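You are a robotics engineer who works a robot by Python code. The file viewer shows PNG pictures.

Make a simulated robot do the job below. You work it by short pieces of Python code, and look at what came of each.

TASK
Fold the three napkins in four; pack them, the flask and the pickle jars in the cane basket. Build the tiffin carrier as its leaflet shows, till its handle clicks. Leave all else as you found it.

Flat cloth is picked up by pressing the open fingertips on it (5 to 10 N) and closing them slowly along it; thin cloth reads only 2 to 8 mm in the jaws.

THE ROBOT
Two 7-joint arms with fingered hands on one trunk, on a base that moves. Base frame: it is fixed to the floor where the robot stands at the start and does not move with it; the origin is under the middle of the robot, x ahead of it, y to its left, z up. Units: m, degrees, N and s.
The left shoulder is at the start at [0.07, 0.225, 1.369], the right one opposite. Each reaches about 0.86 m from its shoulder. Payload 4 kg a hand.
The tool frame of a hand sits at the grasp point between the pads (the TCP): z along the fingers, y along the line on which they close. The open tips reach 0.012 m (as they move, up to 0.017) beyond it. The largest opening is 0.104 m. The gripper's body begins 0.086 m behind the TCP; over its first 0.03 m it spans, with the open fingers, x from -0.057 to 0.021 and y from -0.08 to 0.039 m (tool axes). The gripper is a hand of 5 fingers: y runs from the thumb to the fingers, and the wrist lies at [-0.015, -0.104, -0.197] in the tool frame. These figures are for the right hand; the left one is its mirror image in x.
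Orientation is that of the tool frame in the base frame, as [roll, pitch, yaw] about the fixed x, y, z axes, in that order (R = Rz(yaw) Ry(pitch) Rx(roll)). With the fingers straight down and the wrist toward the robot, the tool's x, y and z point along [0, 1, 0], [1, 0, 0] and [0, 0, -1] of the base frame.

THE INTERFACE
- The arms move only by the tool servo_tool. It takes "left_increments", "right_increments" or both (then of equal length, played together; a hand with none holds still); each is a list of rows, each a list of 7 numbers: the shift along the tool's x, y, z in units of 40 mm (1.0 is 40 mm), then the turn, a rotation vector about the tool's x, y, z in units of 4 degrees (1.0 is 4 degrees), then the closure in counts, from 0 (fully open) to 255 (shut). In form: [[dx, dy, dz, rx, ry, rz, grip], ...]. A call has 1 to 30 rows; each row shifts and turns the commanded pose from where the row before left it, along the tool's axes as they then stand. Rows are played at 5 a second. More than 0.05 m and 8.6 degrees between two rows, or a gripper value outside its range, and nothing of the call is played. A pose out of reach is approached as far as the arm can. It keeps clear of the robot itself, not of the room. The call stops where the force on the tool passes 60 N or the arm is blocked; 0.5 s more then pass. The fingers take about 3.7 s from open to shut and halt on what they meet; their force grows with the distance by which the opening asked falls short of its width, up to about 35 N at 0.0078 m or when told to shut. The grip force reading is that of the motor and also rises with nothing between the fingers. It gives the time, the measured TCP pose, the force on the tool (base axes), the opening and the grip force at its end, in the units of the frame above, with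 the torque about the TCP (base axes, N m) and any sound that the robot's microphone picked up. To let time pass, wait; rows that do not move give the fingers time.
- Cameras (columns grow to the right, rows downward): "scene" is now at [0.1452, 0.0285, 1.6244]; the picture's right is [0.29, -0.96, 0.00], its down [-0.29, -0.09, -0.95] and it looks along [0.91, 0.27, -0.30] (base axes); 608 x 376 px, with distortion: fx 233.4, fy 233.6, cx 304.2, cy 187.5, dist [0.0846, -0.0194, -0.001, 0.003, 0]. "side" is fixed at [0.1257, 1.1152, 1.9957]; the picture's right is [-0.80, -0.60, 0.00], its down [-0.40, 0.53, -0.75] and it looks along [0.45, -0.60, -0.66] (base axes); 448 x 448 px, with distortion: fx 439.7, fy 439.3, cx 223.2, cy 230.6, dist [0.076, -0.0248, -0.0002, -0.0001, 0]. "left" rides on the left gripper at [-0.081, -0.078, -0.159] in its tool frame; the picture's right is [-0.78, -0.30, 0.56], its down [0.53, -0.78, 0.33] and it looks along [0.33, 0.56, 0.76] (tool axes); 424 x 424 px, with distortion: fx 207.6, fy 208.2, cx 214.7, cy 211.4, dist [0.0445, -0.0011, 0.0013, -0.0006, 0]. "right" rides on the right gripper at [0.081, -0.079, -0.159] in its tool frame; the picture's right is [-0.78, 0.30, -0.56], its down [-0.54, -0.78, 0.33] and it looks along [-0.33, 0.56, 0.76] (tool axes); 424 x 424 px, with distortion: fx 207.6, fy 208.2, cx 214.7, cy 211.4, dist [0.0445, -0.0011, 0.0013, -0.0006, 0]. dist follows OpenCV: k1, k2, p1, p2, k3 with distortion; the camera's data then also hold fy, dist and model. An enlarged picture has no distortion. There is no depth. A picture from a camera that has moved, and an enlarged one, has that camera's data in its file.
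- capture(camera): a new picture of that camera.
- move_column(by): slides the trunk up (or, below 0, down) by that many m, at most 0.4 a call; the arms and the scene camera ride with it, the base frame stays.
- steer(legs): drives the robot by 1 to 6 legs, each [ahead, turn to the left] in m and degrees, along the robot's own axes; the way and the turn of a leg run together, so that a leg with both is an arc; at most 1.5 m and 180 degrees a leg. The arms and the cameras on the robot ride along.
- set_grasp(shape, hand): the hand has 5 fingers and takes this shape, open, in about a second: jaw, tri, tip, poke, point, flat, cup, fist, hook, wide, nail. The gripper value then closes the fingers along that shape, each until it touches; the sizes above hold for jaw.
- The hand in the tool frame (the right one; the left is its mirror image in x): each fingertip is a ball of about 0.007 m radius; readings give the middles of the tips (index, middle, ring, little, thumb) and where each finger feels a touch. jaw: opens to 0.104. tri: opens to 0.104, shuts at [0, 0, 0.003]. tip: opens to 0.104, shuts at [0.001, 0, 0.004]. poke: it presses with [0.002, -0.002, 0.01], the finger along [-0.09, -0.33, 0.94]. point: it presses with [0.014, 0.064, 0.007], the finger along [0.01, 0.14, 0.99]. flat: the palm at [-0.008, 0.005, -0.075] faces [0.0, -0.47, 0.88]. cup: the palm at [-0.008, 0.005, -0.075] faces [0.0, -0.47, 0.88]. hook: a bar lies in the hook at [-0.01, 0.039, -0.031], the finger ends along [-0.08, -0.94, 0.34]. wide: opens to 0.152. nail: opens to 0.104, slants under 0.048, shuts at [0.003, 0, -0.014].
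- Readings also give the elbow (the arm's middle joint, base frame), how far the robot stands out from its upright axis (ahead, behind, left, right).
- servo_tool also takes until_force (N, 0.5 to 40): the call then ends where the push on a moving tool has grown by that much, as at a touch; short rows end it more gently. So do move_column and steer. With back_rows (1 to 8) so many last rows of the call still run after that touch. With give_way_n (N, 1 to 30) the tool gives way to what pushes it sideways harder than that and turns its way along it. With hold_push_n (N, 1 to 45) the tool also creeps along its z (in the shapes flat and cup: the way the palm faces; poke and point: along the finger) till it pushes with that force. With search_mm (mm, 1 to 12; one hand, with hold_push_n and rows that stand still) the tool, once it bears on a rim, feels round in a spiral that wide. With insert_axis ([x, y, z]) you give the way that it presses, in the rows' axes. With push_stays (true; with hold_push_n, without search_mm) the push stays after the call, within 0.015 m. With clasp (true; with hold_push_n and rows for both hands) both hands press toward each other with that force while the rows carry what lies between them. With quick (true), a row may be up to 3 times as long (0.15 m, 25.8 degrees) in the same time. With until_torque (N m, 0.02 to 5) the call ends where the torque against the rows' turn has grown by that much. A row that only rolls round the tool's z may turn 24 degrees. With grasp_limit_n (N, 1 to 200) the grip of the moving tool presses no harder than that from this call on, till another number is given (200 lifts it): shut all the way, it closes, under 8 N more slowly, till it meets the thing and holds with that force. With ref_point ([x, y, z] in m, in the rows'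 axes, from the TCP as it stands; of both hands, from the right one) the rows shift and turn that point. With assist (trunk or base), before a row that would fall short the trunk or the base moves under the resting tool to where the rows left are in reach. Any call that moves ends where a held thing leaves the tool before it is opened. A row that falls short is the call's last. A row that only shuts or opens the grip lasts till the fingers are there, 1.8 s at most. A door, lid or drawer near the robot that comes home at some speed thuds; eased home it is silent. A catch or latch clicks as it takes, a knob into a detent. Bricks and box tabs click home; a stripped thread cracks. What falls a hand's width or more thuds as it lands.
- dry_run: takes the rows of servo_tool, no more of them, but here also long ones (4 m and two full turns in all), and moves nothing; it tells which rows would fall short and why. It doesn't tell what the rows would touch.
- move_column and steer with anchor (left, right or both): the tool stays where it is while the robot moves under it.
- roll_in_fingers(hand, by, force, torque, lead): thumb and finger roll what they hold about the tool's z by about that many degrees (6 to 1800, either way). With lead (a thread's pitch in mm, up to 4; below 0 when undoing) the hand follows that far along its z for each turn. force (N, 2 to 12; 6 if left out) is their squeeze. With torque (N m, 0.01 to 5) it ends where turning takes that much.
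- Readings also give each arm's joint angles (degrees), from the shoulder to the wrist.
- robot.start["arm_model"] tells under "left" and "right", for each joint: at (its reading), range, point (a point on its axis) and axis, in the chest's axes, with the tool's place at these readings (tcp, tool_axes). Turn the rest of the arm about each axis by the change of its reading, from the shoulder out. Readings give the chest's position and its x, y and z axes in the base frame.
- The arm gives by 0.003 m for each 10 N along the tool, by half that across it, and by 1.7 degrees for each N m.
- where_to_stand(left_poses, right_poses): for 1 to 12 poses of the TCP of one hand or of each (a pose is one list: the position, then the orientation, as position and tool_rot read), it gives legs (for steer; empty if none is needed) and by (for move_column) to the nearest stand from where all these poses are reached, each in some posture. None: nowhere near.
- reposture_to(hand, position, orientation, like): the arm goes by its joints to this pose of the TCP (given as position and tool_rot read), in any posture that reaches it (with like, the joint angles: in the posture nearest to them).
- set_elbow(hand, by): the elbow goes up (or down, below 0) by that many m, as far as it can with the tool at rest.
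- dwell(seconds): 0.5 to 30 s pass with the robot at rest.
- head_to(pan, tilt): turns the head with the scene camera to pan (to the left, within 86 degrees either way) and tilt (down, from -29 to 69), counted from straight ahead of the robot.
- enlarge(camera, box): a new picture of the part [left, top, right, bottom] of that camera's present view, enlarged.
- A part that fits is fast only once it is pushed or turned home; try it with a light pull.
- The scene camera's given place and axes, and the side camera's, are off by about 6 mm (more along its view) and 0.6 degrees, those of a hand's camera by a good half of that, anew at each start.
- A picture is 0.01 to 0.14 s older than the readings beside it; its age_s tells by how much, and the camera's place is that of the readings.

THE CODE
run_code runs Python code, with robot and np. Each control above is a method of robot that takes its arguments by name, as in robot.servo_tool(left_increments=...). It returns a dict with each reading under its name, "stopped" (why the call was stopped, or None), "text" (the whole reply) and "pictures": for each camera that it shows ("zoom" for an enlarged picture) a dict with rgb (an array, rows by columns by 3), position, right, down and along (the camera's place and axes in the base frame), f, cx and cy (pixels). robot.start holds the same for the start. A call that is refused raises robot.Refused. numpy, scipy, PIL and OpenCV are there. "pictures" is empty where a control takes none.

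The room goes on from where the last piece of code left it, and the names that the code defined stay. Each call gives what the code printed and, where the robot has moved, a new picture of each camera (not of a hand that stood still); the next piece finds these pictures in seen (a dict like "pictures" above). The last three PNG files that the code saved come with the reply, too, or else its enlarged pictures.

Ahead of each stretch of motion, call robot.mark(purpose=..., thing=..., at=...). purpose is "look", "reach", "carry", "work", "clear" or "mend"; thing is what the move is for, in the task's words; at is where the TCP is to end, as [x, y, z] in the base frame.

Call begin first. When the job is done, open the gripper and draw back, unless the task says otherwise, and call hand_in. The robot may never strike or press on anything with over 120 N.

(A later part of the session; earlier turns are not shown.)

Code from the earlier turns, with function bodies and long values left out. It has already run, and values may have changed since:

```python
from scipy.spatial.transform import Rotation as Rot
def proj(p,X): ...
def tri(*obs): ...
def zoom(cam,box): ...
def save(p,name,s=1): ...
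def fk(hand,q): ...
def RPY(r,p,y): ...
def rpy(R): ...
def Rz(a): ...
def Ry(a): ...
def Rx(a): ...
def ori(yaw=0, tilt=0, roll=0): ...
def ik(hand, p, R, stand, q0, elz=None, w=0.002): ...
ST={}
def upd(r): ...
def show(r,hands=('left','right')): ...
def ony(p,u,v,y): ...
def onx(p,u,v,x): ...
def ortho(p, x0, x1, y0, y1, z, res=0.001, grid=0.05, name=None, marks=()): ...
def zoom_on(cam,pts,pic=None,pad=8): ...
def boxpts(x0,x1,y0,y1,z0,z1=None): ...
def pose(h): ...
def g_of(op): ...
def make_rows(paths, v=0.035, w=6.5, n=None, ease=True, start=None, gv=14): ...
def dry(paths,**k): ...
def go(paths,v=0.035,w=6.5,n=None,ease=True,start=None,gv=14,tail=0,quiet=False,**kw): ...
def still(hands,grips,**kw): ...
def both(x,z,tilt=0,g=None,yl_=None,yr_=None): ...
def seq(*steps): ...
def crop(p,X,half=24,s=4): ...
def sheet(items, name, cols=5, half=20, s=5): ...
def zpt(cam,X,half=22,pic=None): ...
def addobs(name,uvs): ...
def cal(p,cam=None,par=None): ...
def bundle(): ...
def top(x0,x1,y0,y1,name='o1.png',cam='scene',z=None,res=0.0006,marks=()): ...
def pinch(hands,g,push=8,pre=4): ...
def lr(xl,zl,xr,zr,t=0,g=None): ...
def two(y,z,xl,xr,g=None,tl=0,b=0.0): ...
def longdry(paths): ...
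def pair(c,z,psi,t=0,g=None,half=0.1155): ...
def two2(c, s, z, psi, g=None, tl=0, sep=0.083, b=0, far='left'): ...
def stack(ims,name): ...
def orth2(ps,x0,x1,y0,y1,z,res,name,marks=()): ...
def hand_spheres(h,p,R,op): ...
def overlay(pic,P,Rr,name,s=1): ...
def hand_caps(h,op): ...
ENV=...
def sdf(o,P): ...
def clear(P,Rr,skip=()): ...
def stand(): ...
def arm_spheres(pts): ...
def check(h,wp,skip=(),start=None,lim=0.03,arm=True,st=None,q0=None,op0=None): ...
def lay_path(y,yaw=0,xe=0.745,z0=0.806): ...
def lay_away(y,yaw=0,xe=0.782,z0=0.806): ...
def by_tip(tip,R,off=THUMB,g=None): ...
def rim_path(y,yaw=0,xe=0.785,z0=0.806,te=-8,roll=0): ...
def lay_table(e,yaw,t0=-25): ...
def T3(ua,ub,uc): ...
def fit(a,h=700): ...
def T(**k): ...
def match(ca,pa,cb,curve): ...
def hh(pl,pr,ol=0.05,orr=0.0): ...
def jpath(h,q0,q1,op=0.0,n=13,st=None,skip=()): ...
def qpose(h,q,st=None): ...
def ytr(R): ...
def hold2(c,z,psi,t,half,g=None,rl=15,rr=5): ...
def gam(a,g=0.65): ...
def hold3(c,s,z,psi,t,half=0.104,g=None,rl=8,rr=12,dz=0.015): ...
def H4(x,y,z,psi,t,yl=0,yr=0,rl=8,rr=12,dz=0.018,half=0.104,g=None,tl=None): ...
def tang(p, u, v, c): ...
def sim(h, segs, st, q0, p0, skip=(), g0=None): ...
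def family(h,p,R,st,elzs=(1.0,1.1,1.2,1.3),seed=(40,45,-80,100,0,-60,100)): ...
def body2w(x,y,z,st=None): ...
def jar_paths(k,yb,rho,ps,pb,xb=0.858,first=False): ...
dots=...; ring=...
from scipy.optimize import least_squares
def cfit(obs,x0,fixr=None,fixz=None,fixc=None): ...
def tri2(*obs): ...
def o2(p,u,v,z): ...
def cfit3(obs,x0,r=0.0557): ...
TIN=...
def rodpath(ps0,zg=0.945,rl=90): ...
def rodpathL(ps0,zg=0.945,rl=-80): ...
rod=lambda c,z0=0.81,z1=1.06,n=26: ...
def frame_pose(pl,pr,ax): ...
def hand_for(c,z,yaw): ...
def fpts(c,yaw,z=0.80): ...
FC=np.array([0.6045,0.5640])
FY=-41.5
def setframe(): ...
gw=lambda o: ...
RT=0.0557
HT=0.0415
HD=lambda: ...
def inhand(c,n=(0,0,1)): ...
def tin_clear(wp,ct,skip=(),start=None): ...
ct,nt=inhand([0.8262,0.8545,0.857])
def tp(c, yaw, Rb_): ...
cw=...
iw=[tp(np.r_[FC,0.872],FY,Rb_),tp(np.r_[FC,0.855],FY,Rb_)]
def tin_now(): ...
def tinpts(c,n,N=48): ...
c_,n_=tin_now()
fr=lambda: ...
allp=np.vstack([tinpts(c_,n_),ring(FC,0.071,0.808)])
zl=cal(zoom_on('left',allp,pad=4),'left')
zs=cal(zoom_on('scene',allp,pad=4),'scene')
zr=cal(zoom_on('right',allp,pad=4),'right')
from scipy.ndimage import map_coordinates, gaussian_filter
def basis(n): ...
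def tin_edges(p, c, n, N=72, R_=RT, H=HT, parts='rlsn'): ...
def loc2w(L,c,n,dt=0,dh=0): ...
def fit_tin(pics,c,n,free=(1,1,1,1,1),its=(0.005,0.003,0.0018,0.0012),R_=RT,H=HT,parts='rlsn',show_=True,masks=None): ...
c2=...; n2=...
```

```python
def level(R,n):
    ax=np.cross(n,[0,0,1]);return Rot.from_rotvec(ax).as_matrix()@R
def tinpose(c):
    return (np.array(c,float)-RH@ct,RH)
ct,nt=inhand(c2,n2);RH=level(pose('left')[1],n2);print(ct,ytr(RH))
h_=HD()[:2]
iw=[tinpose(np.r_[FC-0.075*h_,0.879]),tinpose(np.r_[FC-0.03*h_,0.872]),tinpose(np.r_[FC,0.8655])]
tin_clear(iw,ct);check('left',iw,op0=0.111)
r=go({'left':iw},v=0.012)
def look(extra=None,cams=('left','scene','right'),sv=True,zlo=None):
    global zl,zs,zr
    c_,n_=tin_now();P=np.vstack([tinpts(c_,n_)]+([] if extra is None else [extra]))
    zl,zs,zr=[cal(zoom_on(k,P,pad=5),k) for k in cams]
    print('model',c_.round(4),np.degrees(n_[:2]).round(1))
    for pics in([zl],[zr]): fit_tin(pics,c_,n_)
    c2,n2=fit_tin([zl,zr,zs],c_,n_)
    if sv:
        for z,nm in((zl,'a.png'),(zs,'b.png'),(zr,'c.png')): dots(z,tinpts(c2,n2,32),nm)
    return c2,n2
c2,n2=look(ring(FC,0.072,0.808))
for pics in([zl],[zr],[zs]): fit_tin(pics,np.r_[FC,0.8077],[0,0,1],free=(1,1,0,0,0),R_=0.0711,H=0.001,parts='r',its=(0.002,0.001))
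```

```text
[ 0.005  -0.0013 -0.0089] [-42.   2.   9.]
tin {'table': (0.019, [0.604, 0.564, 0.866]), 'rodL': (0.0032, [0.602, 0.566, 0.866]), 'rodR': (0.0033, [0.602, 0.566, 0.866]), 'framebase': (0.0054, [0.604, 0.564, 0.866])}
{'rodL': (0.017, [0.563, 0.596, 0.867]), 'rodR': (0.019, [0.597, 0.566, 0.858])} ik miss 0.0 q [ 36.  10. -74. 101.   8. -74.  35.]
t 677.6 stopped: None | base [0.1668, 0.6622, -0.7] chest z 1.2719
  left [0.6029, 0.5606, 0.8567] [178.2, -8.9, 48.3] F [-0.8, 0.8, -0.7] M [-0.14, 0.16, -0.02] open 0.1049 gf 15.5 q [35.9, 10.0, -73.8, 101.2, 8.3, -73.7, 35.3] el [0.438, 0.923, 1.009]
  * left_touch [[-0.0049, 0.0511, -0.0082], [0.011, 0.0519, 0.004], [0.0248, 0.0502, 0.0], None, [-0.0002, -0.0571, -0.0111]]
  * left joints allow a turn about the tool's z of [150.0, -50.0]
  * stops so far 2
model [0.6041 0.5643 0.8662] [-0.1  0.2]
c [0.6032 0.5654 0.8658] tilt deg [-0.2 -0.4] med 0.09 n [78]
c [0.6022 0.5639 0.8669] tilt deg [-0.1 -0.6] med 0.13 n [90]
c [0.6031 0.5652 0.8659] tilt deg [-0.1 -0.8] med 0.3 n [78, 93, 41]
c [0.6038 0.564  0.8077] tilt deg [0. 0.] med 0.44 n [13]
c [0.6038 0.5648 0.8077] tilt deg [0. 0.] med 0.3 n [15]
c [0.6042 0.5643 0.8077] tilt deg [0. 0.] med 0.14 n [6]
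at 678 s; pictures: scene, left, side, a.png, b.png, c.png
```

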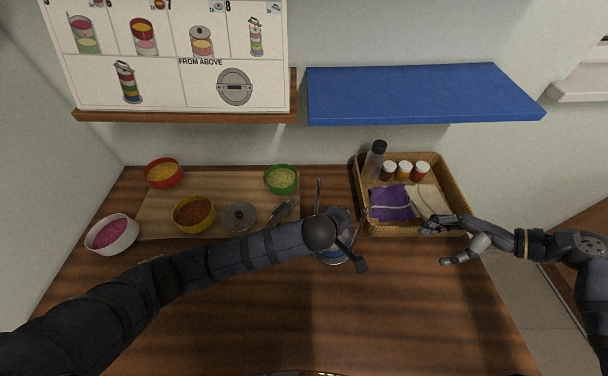

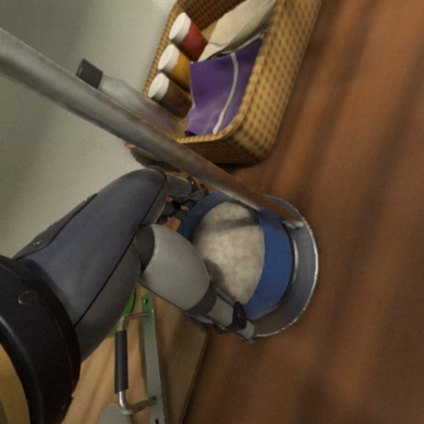

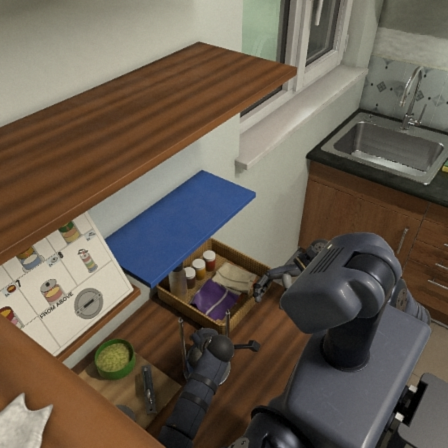

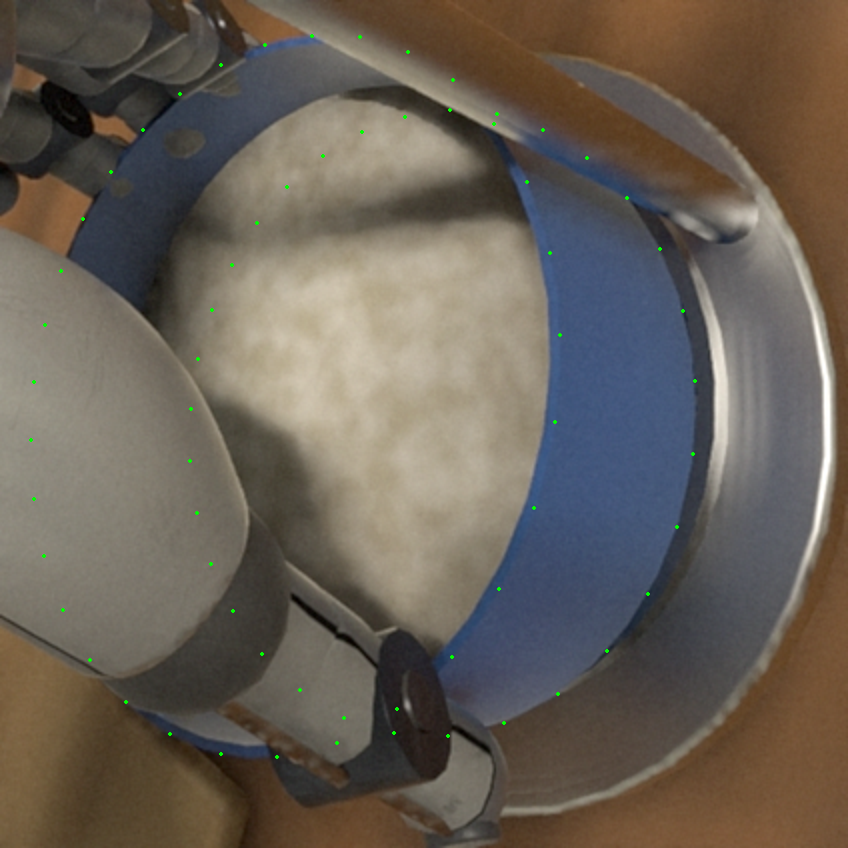

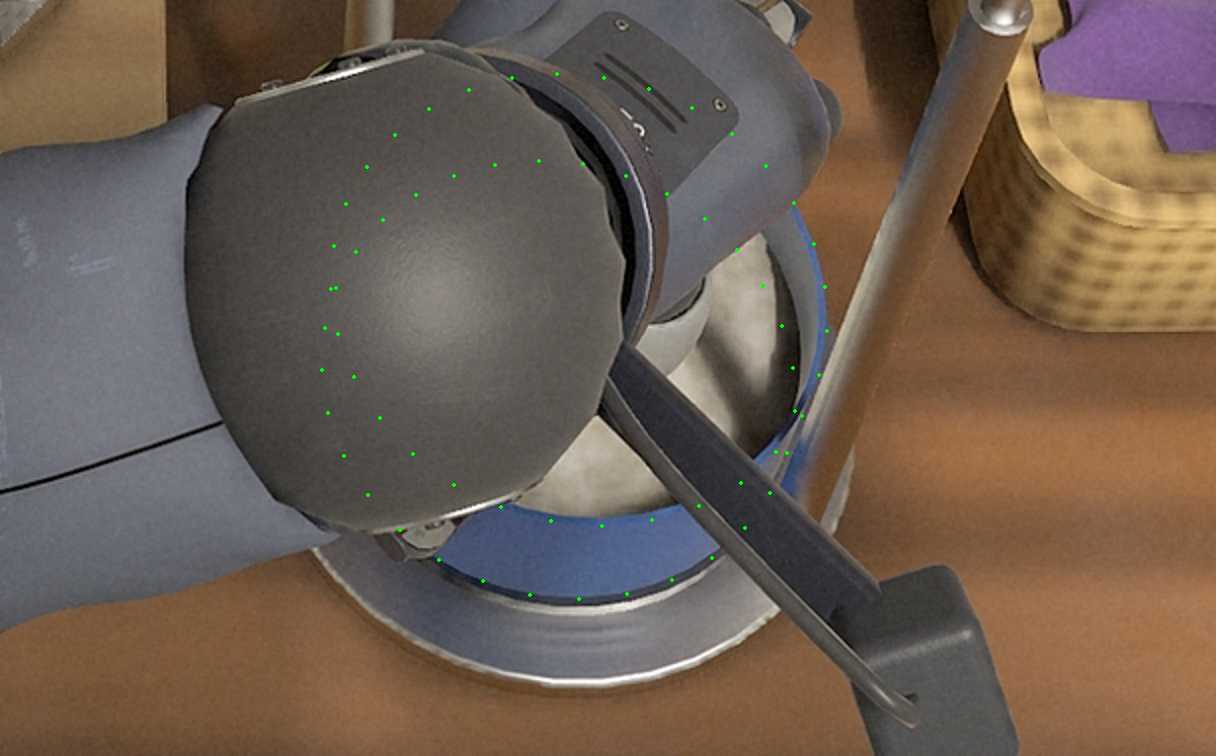

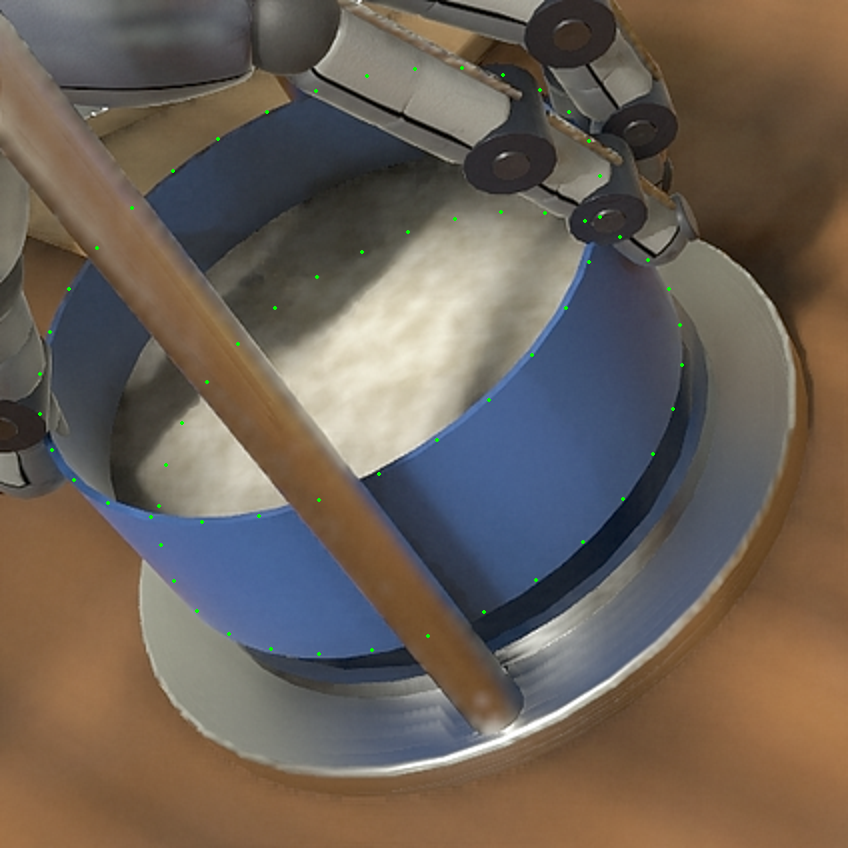

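```python
ct,nt=inhand(c2,n2);RH=pose('left')[1]
tg=np.array([0.6041,0.5639])
r=go({'left':[tinpose(np.r_[tg,0.8615]),tinpose(np.r_[tg,0.851])]},v=0.003,ease=False,until_force=6)
c2,n2=look(ring(FC,0.072,0.808))
```

```text
t 679.5 stopped: stopped in row 6 (left hand): the force on the tool changed by as much as was asked; the commanded pose now lies on the row's line, as far along as the tool got | base [0.1669, 0.6622, -0.7] chest z 1.2718
  left [0.6045, 0.5594, 0.8481] [178.3, -8.9, 48.3] F [0.1, 0.8, 0.1] M [-0.06, 0.03, 0.06] open 0.1053 gf 14.3 q [35.5, 9.7, -73.9, 99.6, 7.8, -72.4, 35.2] el [0.435, 0.921, 1.008]
  * left_touch [[-0.0058, 0.052, -0.0076], [0.0108, 0.053, 0.0032], [0.0259, 0.0498, -0.0007], None, [-0.0003, -0.0556, -0.0111]]
  * left joints allow a turn about the tool's z of [140.0, -50.0]
  * stops so far 2
  * stopped in row 6 (left hand) the force on the tool changed by as much as was asked; the commanded pose now lies on the row's line, as far along as the tool got
model [0.6047 0.564  0.8573] [-0.1 -0.9]
c [0.6056 0.564  0.8574] tilt deg [0.2 0.1] med 0.17 n [70]
c [0.6047 0.5629 0.8585] tilt deg [0.3 0.1] med 0.13 n [80]
c [0.6052 0.5637 0.8578] tilt deg [ 0.5 -0. ] med 0.29 n [70, 82, 51]
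at 679 s; pictures: scene, left, side, a.png, b.png, c.png
```

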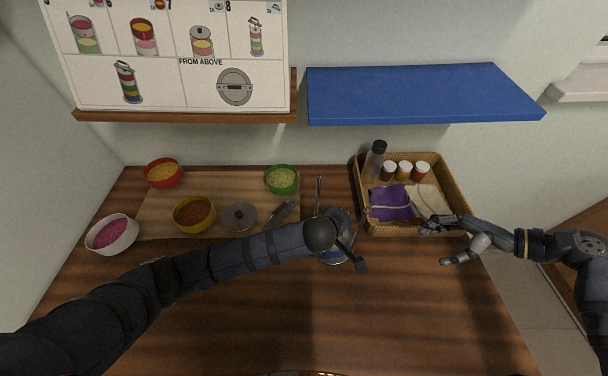

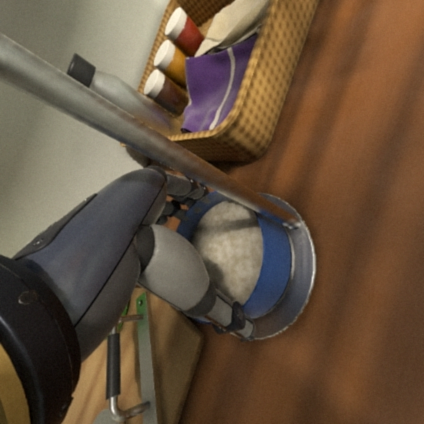

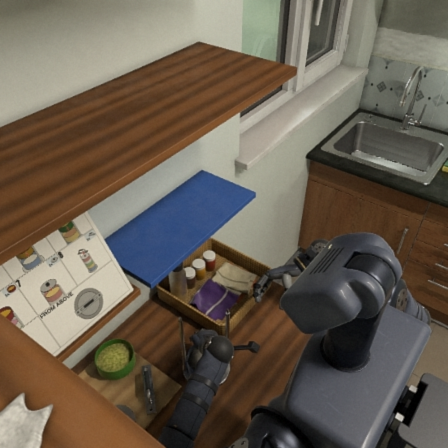

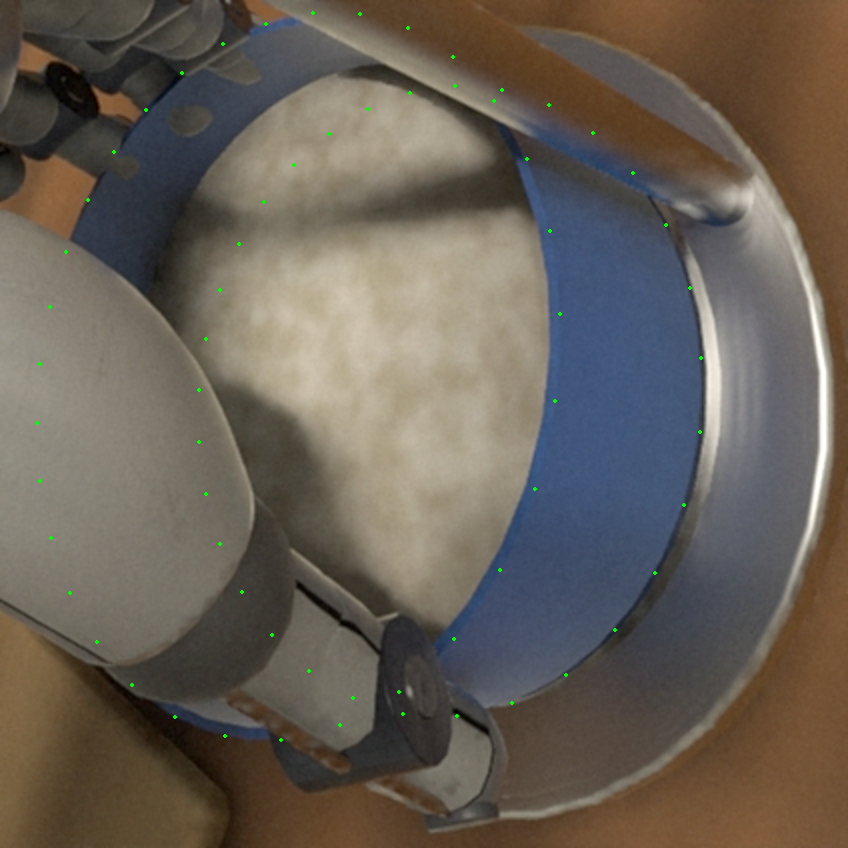

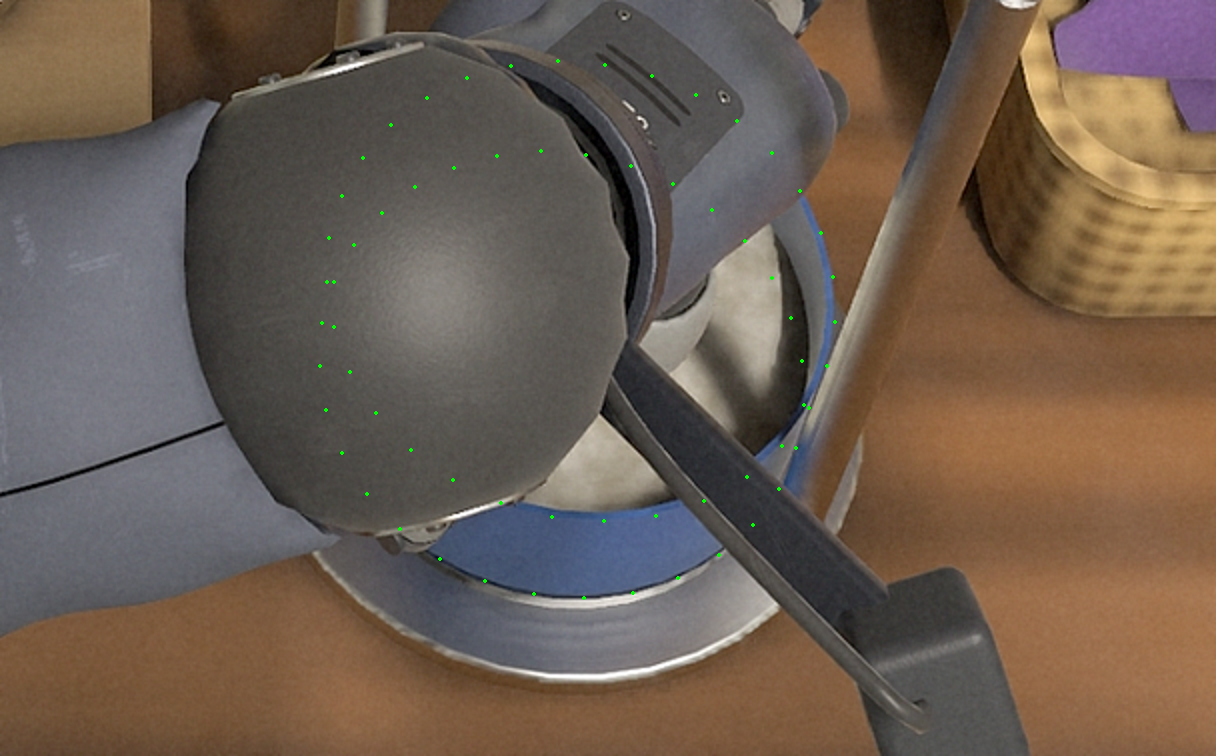

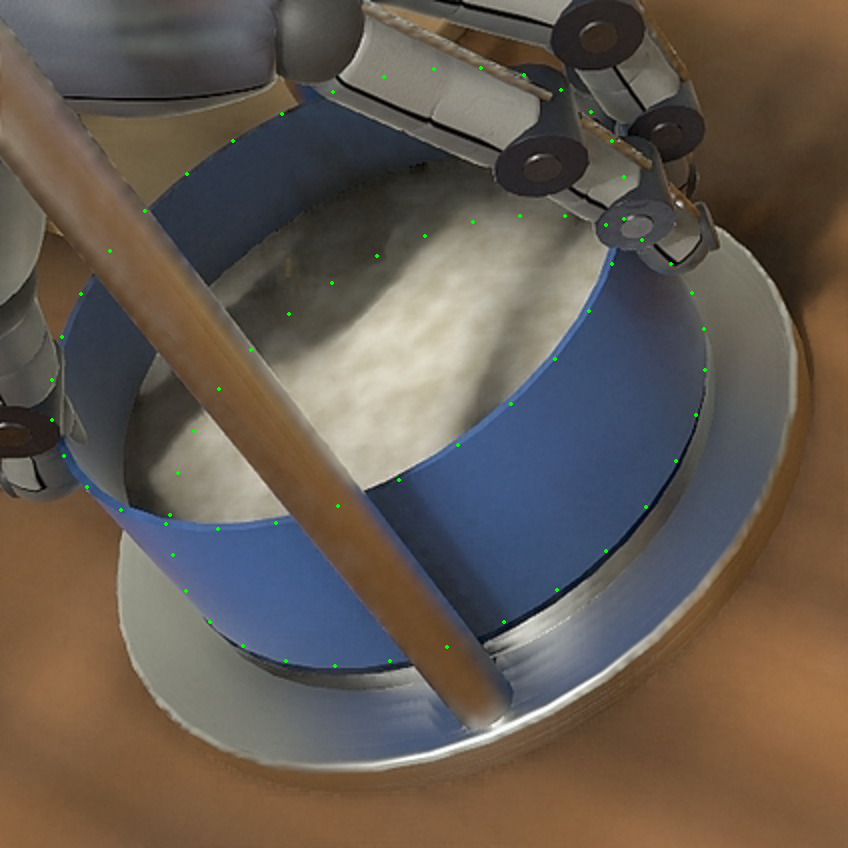

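```python
robot.mark(purpose='clear',thing='blue tin',at=(pose('left')[0]+[0,0,0.03]).tolist())
r=still('left',[gw(0.118),gw(0.134)],grasp_limit_n=200);print(ST['left_fingertips'])
c2,n2=look(ring(FC,0.072,0.808))
```

```text
t 681.2 stopped: None | base [0.1668, 0.6622, -0.7] chest z 1.2719
  left [0.6037, 0.559, 0.8478] [178.1, -8.9, 48.3] F [0.5, 0.4, 1.4] M [0.01, 0.17, 0.02] open 0.1341 gf 0.1 q [35.3, 9.7, -74.0, 99.7, 7.5, -72.2, 35.4] el [0.435, 0.921, 1.007]
  * left_mean force [0.25, 0.44, 0.87]
  * right_mean force [-0.66, 0.54, -2.0]
  * left joints allow a turn about the tool's z of [140.0, -50.0]
  * stops so far 2
[[-0.0063, 0.0732, -0.0069], [0.0105, 0.0744, -0.0049], [0.0268, 0.0744, -0.009], [0.0433, 0.0695, -0.0288], [0.0001, -0.075, -0.0081]]
model [0.6039 0.5636 0.857 ] [-0.2 -0.8]
c [0.6052 0.5633 0.8575] tilt deg [0.4 0.1] med 0.1 n [67]
c [0.6044 0.5624 0.8583] tilt deg [0.4 0. ] med 0.13 n [92]
c [0.6049 0.5632 0.8577] tilt deg [ 0.5 -0.1] med 0.26 n [66, 82, 49]
at 681 s; pictures: scene, left, side, a.png, b.png, c.png
```

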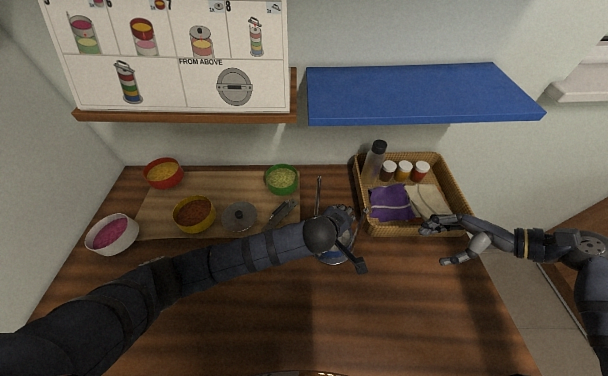

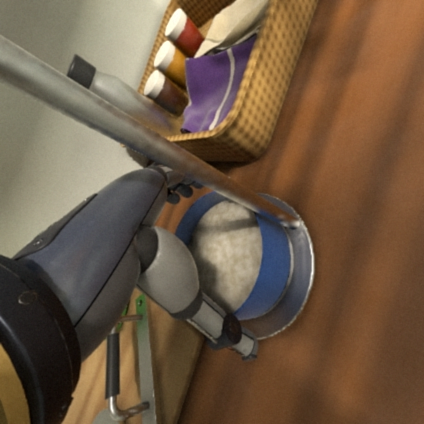

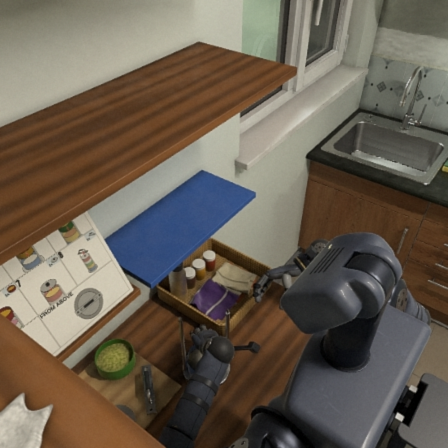

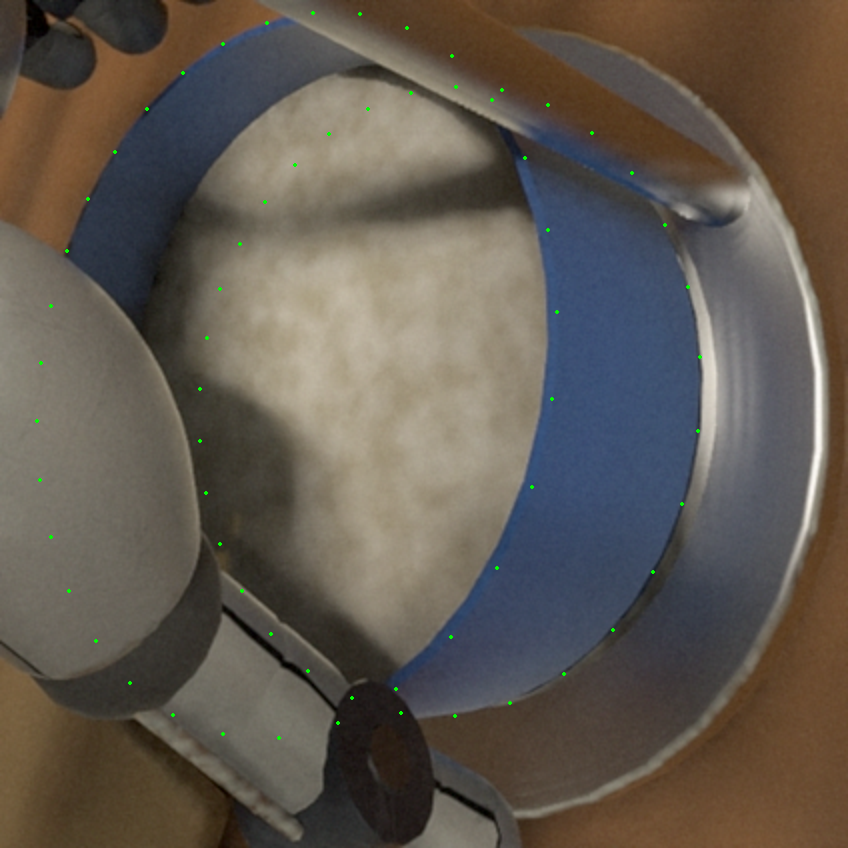

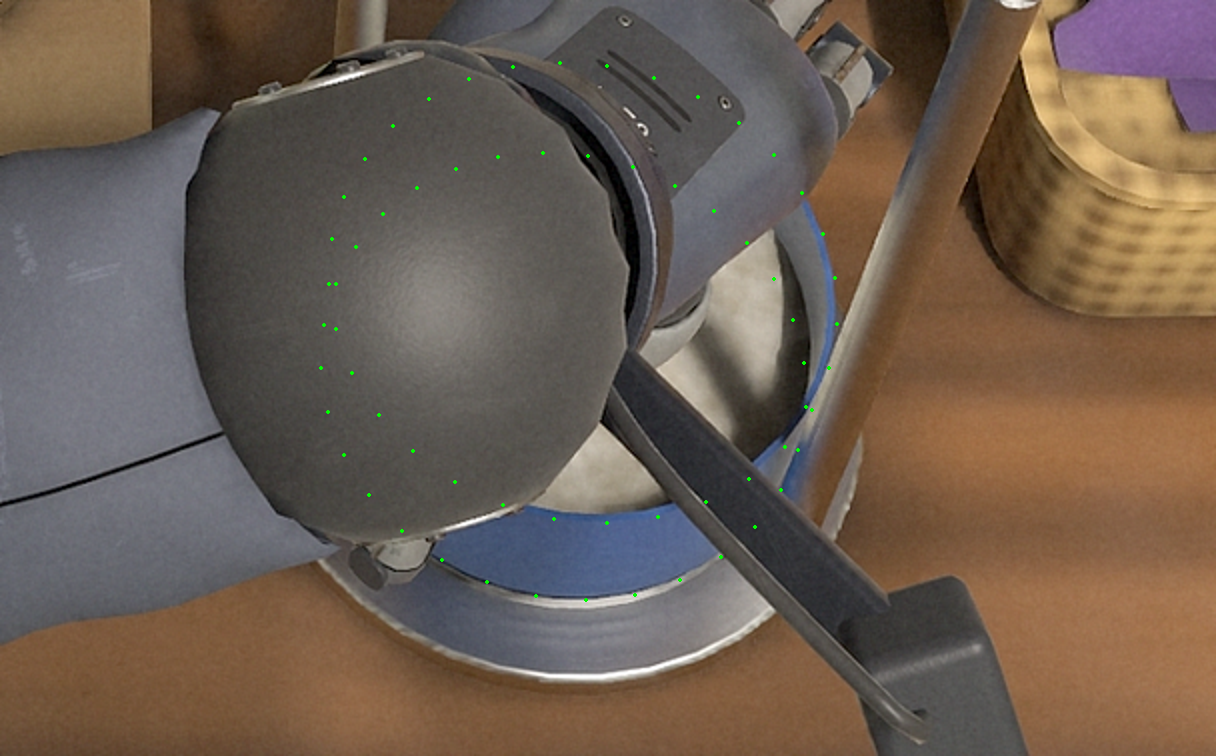

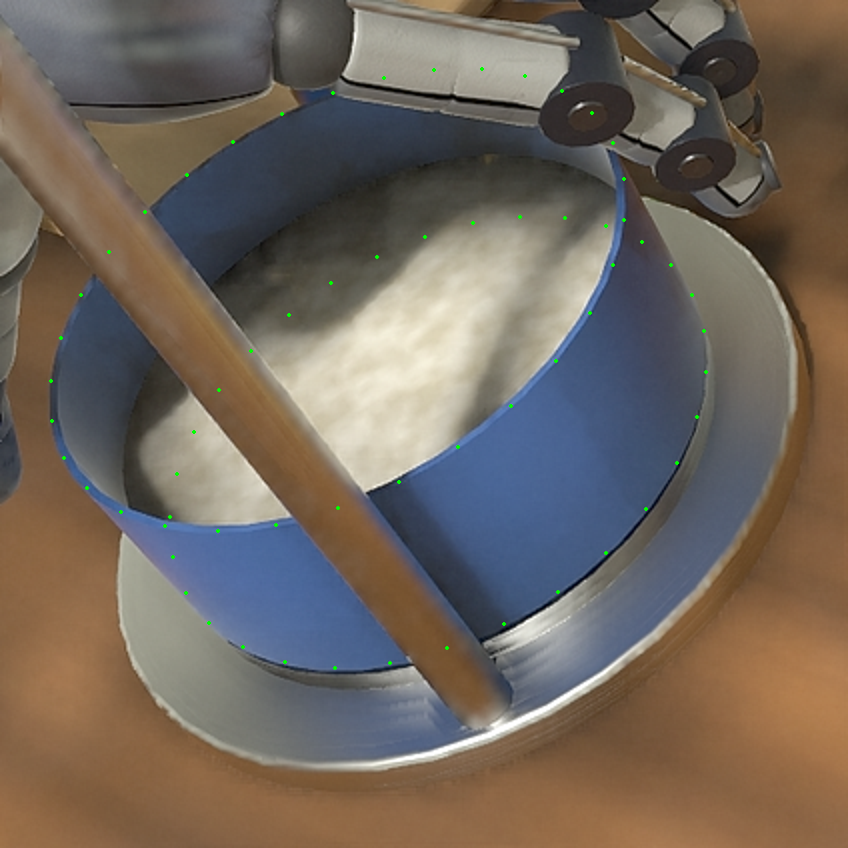

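```python
STK=[c2.copy()]
def setstack(): ENV['stack']=('c',list(STK[-1][:2]),RT,0.8,STK[-1][2])
setstack()
def locate(k,cams=('scene',),n=(0,0,1),free=(1,1,0,0,0),sv=None):
    pics=[cal(zoom_on(cm,tinpts(TIN[k],n),pad=6),cm) for cm in cams]
    c,n2=fit_tin(pics,TIN[k],n,free=free)
    if sv: dots(pics[0],tinpts(c,n2,32),sv)
    return c,n2
locate('green',('scene','side'),free=(1,1,1,0,0))
cy,_=locate('yel',free=(1,1,1,0,0));cy,_=locate('yel',sv='a.png')
CT0=np.array([0.0055,-0.001,-0.0075])
def out_of_frame():
    p,R=pose('left');h3=HD()
    return [(p+[0,0,0.022],R),(p+[0,0,0.034]-0.04*h3,R),(p+[0,0,0.05]-0.105*h3,R)]
Rg=ori(-20,2,8);gY=cy-Rg@CT0
ow=out_of_frame();aw=[(np.array([0.54,0.80,0.91]),ori(-30,2,8)),(gY+[-0.025,-0.03,0.04],Rg),(gY+[0,0,0.024],Rg)]
check('left',ow+aw,op0=0.134);d=dry({'left':ow+aw+[(gY,Rg)]},v=0.05)
```

```text
c [0.8252 0.7205 0.8599] tilt deg [0. 0.] med 0.18 n [113, 115]
c [0.6889 0.9844 0.8571] tilt deg [0. 0.] med 0.27 n [109]
c [0.6892 0.9847 0.8565] tilt deg [0. 0.] med 0.3 n [109]
{'rodL': (0.019, [0.577, 0.582, 0.881]), 'rodR': (0.018, [0.604, 0.559, 0.86]), 'tyel': (0.018, [0.689, 0.98, 0.872]), 'stack': (0.009, [0.604, 0.559, 0.86])} ik miss 0.0 q [ 33.  65. -57. 106.  37. -43.  30.]
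16 rows: every row is in reach
left fingertips at the last pose, as now bent (base frame): [[0.755, 0.949, 0.858], [0.762, 0.965, 0.858], [0.768, 0.979, 0.864], [0.766, 0.993, 0.886], [0.618, 1.006, 0.854]]
at 681 s; pictures: scene, side, a.png
```

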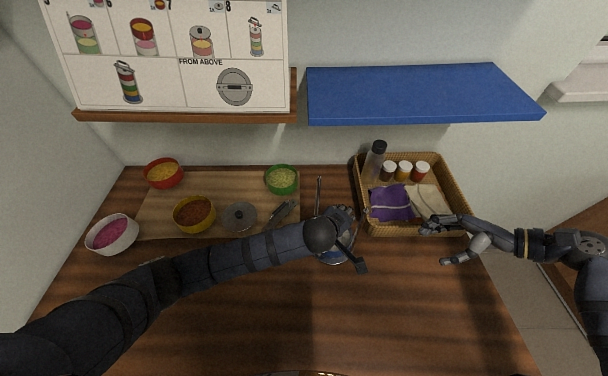

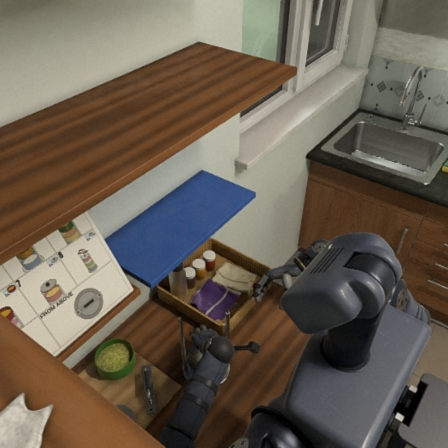

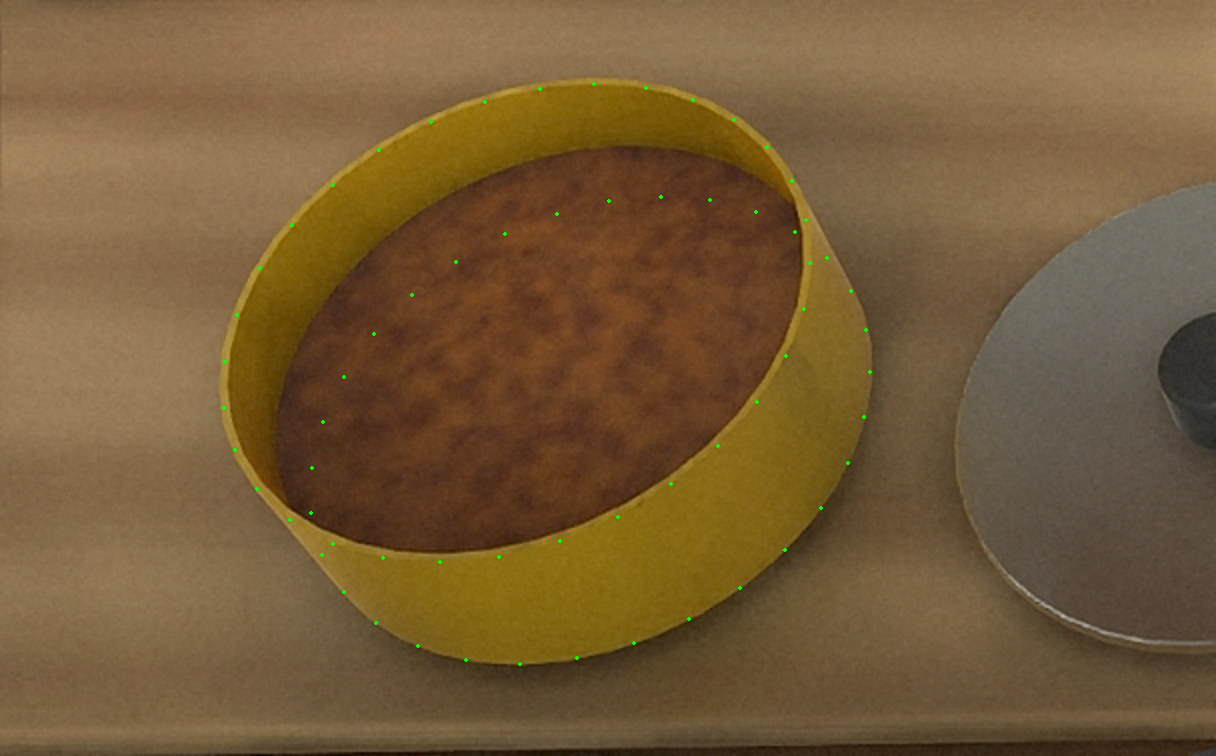

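```python
r=go({'left':ow},v=0.02,quiet=True)
robot.mark(purpose='reach',thing='yellow tin of the tiffin carrier',at=gY.tolist())
if not r['stopped']: r=go({'left':aw},v=0.04)
HT=0.042
cy,ny=locate('yel',('left',),free=(1,1,1,1,1),sv='a.png')
cy,ny=locate('yel',('left',),free=(1,1,1,0,0))
pics=[cal(zoom_on(cm,tinpts(STK[0],[0,0,1]),pad=6),cm) for cm in('scene','right','side')]
for p in pics: fit_tin([p],STK[0],[0,0,1],free=(1,1,1,0,0))
c_,n_=fit_tin(pics,STK[0],[0,0,1]);dots(pics[0],tinpts(c_,n_,32),'b.png')
```

```text
t 686.3 stopped: None | base [0.1668, 0.6622, -0.7] chest z 1.2723
  left [0.6896, 0.9804, 0.8725] [178.0, -7.9, 69.8] F [-0.4, -0.4, 1.2] M [0.02, -0.06, 0.0] open 0.134 gf 0.1 q [32.2, 65.3, -56.7, 106.2, 37.5, -43.0, 28.9] el [0.335, 1.178, 1.149]
  * left joints allow a turn about the tool's z of [190.0, -100.0]
  * stops so far 2
c [0.6886 0.9836 0.8586] tilt deg [0.7 0.3] med 0.11 n [85]
c [0.6885 0.9836 0.8583] tilt deg [0. 0.] med 0.3 n [88]
c [0.6045 0.5641 0.8601] tilt deg [0. 0.] med 0.12 n [108]
c [0.6042 0.5625 0.8583] tilt deg [0. 0.] med 0.11 n [106]
c [0.6032 0.5669 0.864 ] tilt deg [0. 0.] med 0.15 n [108]
c [0.6053 0.5638 0.8573] tilt deg [ 0.7 -0.3] med 0.36 n [108, 95, 96]
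at 686 s; pictures: scene, left, side, a.png, b.png
```

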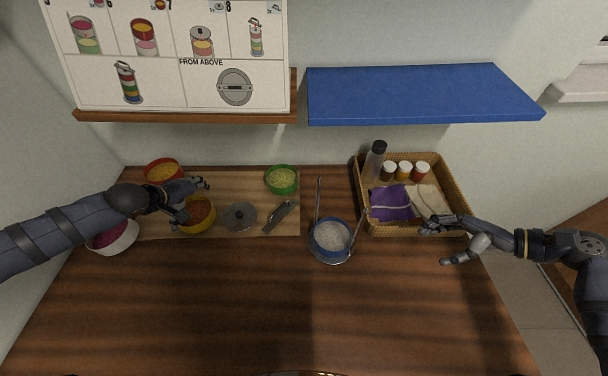

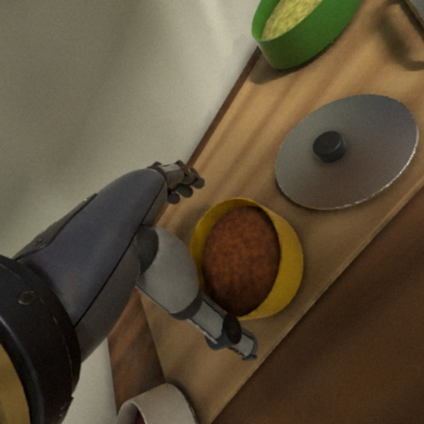

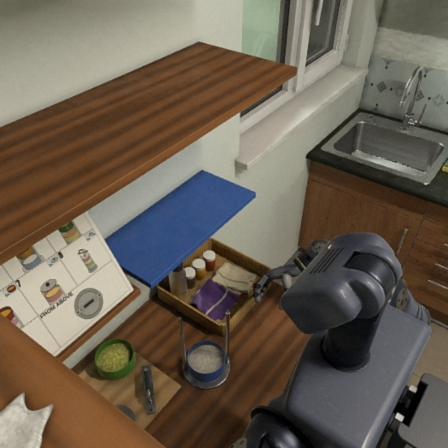

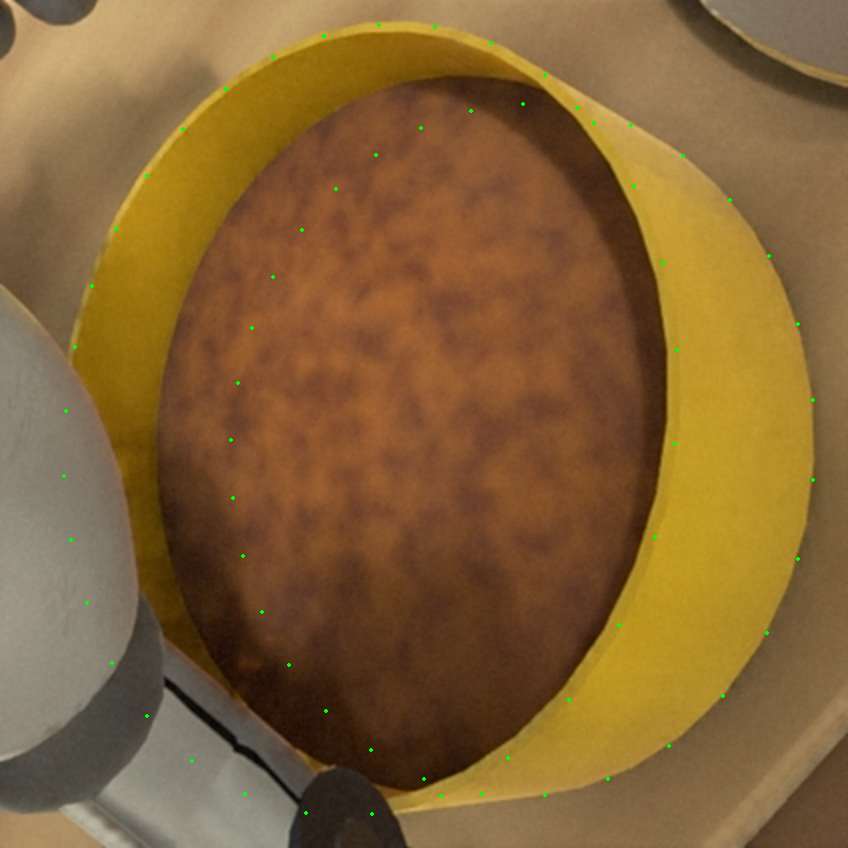

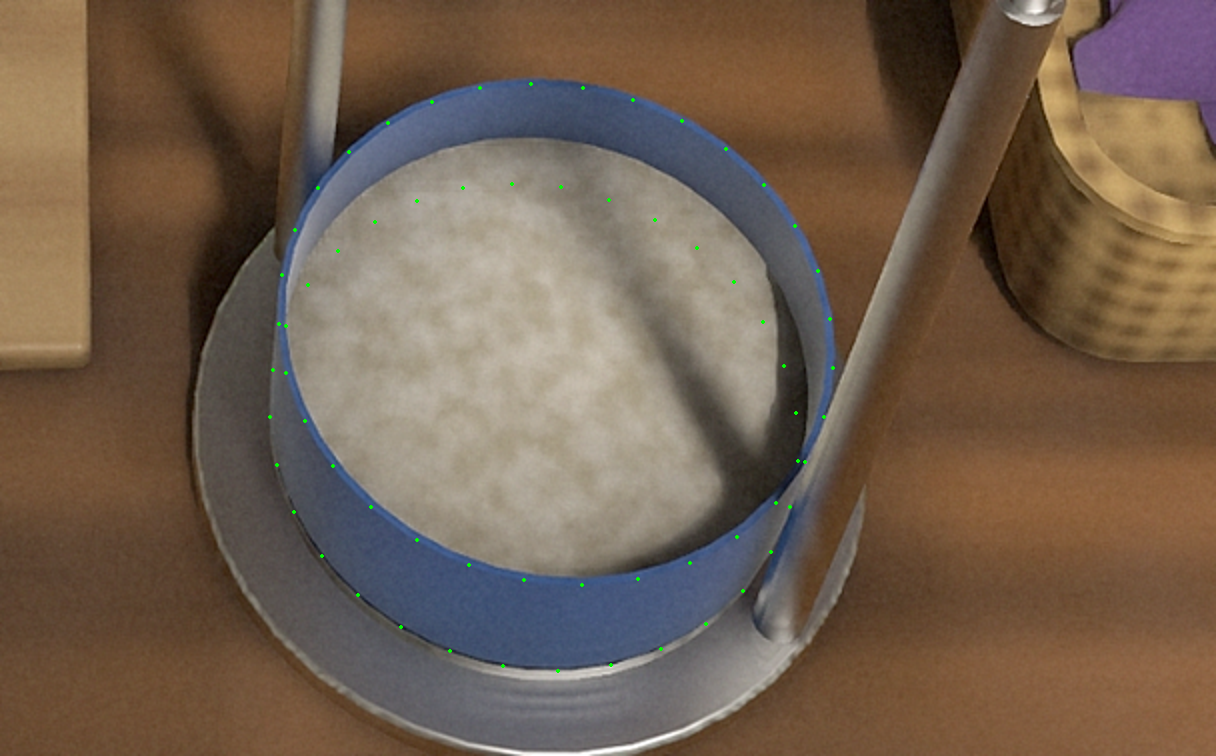

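```python
CT0=np.array([0.0055,-0.001,-0.0082])
gY=cy-Rg@CT0
r=go({'left':[(gY,Rg,gw(0.128))]},v=0.012,quiet=True)
r=still('left',[gw(0.095)]*3,grasp_limit_n=15);print(ST['left_fingertips'])
ct,nt=inhand(cy)
c2,n2=locate('yel',('left',),free=(1,1,1,1,1),sv='a.png')
ct,nt=inhand(c2,n2);print(ct)
ENV.pop('tyel');Rb_=Rz(20)@pose('left')[1]
E=np.r_[FC-0.105*HD()[:2],STK[-1][2]+HT+0.024]
cw=[tp(c2+[-0.003,-0.002,0.022],-20,Rb_),tp([0.63,0.915,0.912],-26,Rb_),tp([0.535,0.76,0.925],-37,Rb_),tp(E,FY,Rb_)]
tin_clear(cw,ct);check('left',cw,op0=0.111);d=dry({'left':cw},v=0.05)
```

```text
t 688.9 stopped: None | base [0.1669, 0.6622, -0.7] chest z 1.2724
  left [0.6875, 0.9786, 0.8507] [178.2, -8.3, 70.2] F [1.7, 0.8, 3.5] M [-0.01, 0.31, 0.03] open 0.1 gf 15.0 q [30.2, 63.3, -57.0, 104.2, 34.0, -41.8, 30.3] el [0.335, 1.173, 1.137]
  * left_mean force [1.46, 0.19, 2.71]
  * left_touch [[-0.0055, 0.055, -0.0073], [0.0109, 0.0574, 0.0033], [0.0276, 0.0541, -0.0008], None, [-0.0005, -0.0532, -0.01]]
  * right_mean force [-1.86, 0.92, -2.39]
  * left joints allow a turn about the tool's z of [190.0, -110.0]
  * stops so far 2
[[-0.0062, 0.0612, 0.0006], [0.0111, 0.0611, 0.0032], [0.0277, 0.0582, 0.0], [0.043, 0.0553, -0.0182], [0.0001, -0.0594, 0.0009]]
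c [0.691  0.9836 0.8587] tilt deg [0.6 0.5] med 0.07 n [78]
[ 0.0069  0.0018 -0.007 ]
tin {'table': (0.0156, [0.691, 0.983, 0.863]), 'board': (0.0046, [0.691, 0.983, 0.863]), 'stack': (0.019, [0.526, 0.634, 0.924])}
{} ik miss 0.0 q [ 32.  21. -74. 128.   7. -89.  39.]
12 rows: every row is in reach
left fingertips at the last pose, as now bent (base frame): [[0.562, 0.586, 0.916], [0.573, 0.598, 0.916], [0.583, 0.612, 0.921], [0.587, 0.624, 0.941], [0.476, 0.67, 0.912]]
at 689 s; pictures: scene, left, side, a.png
```

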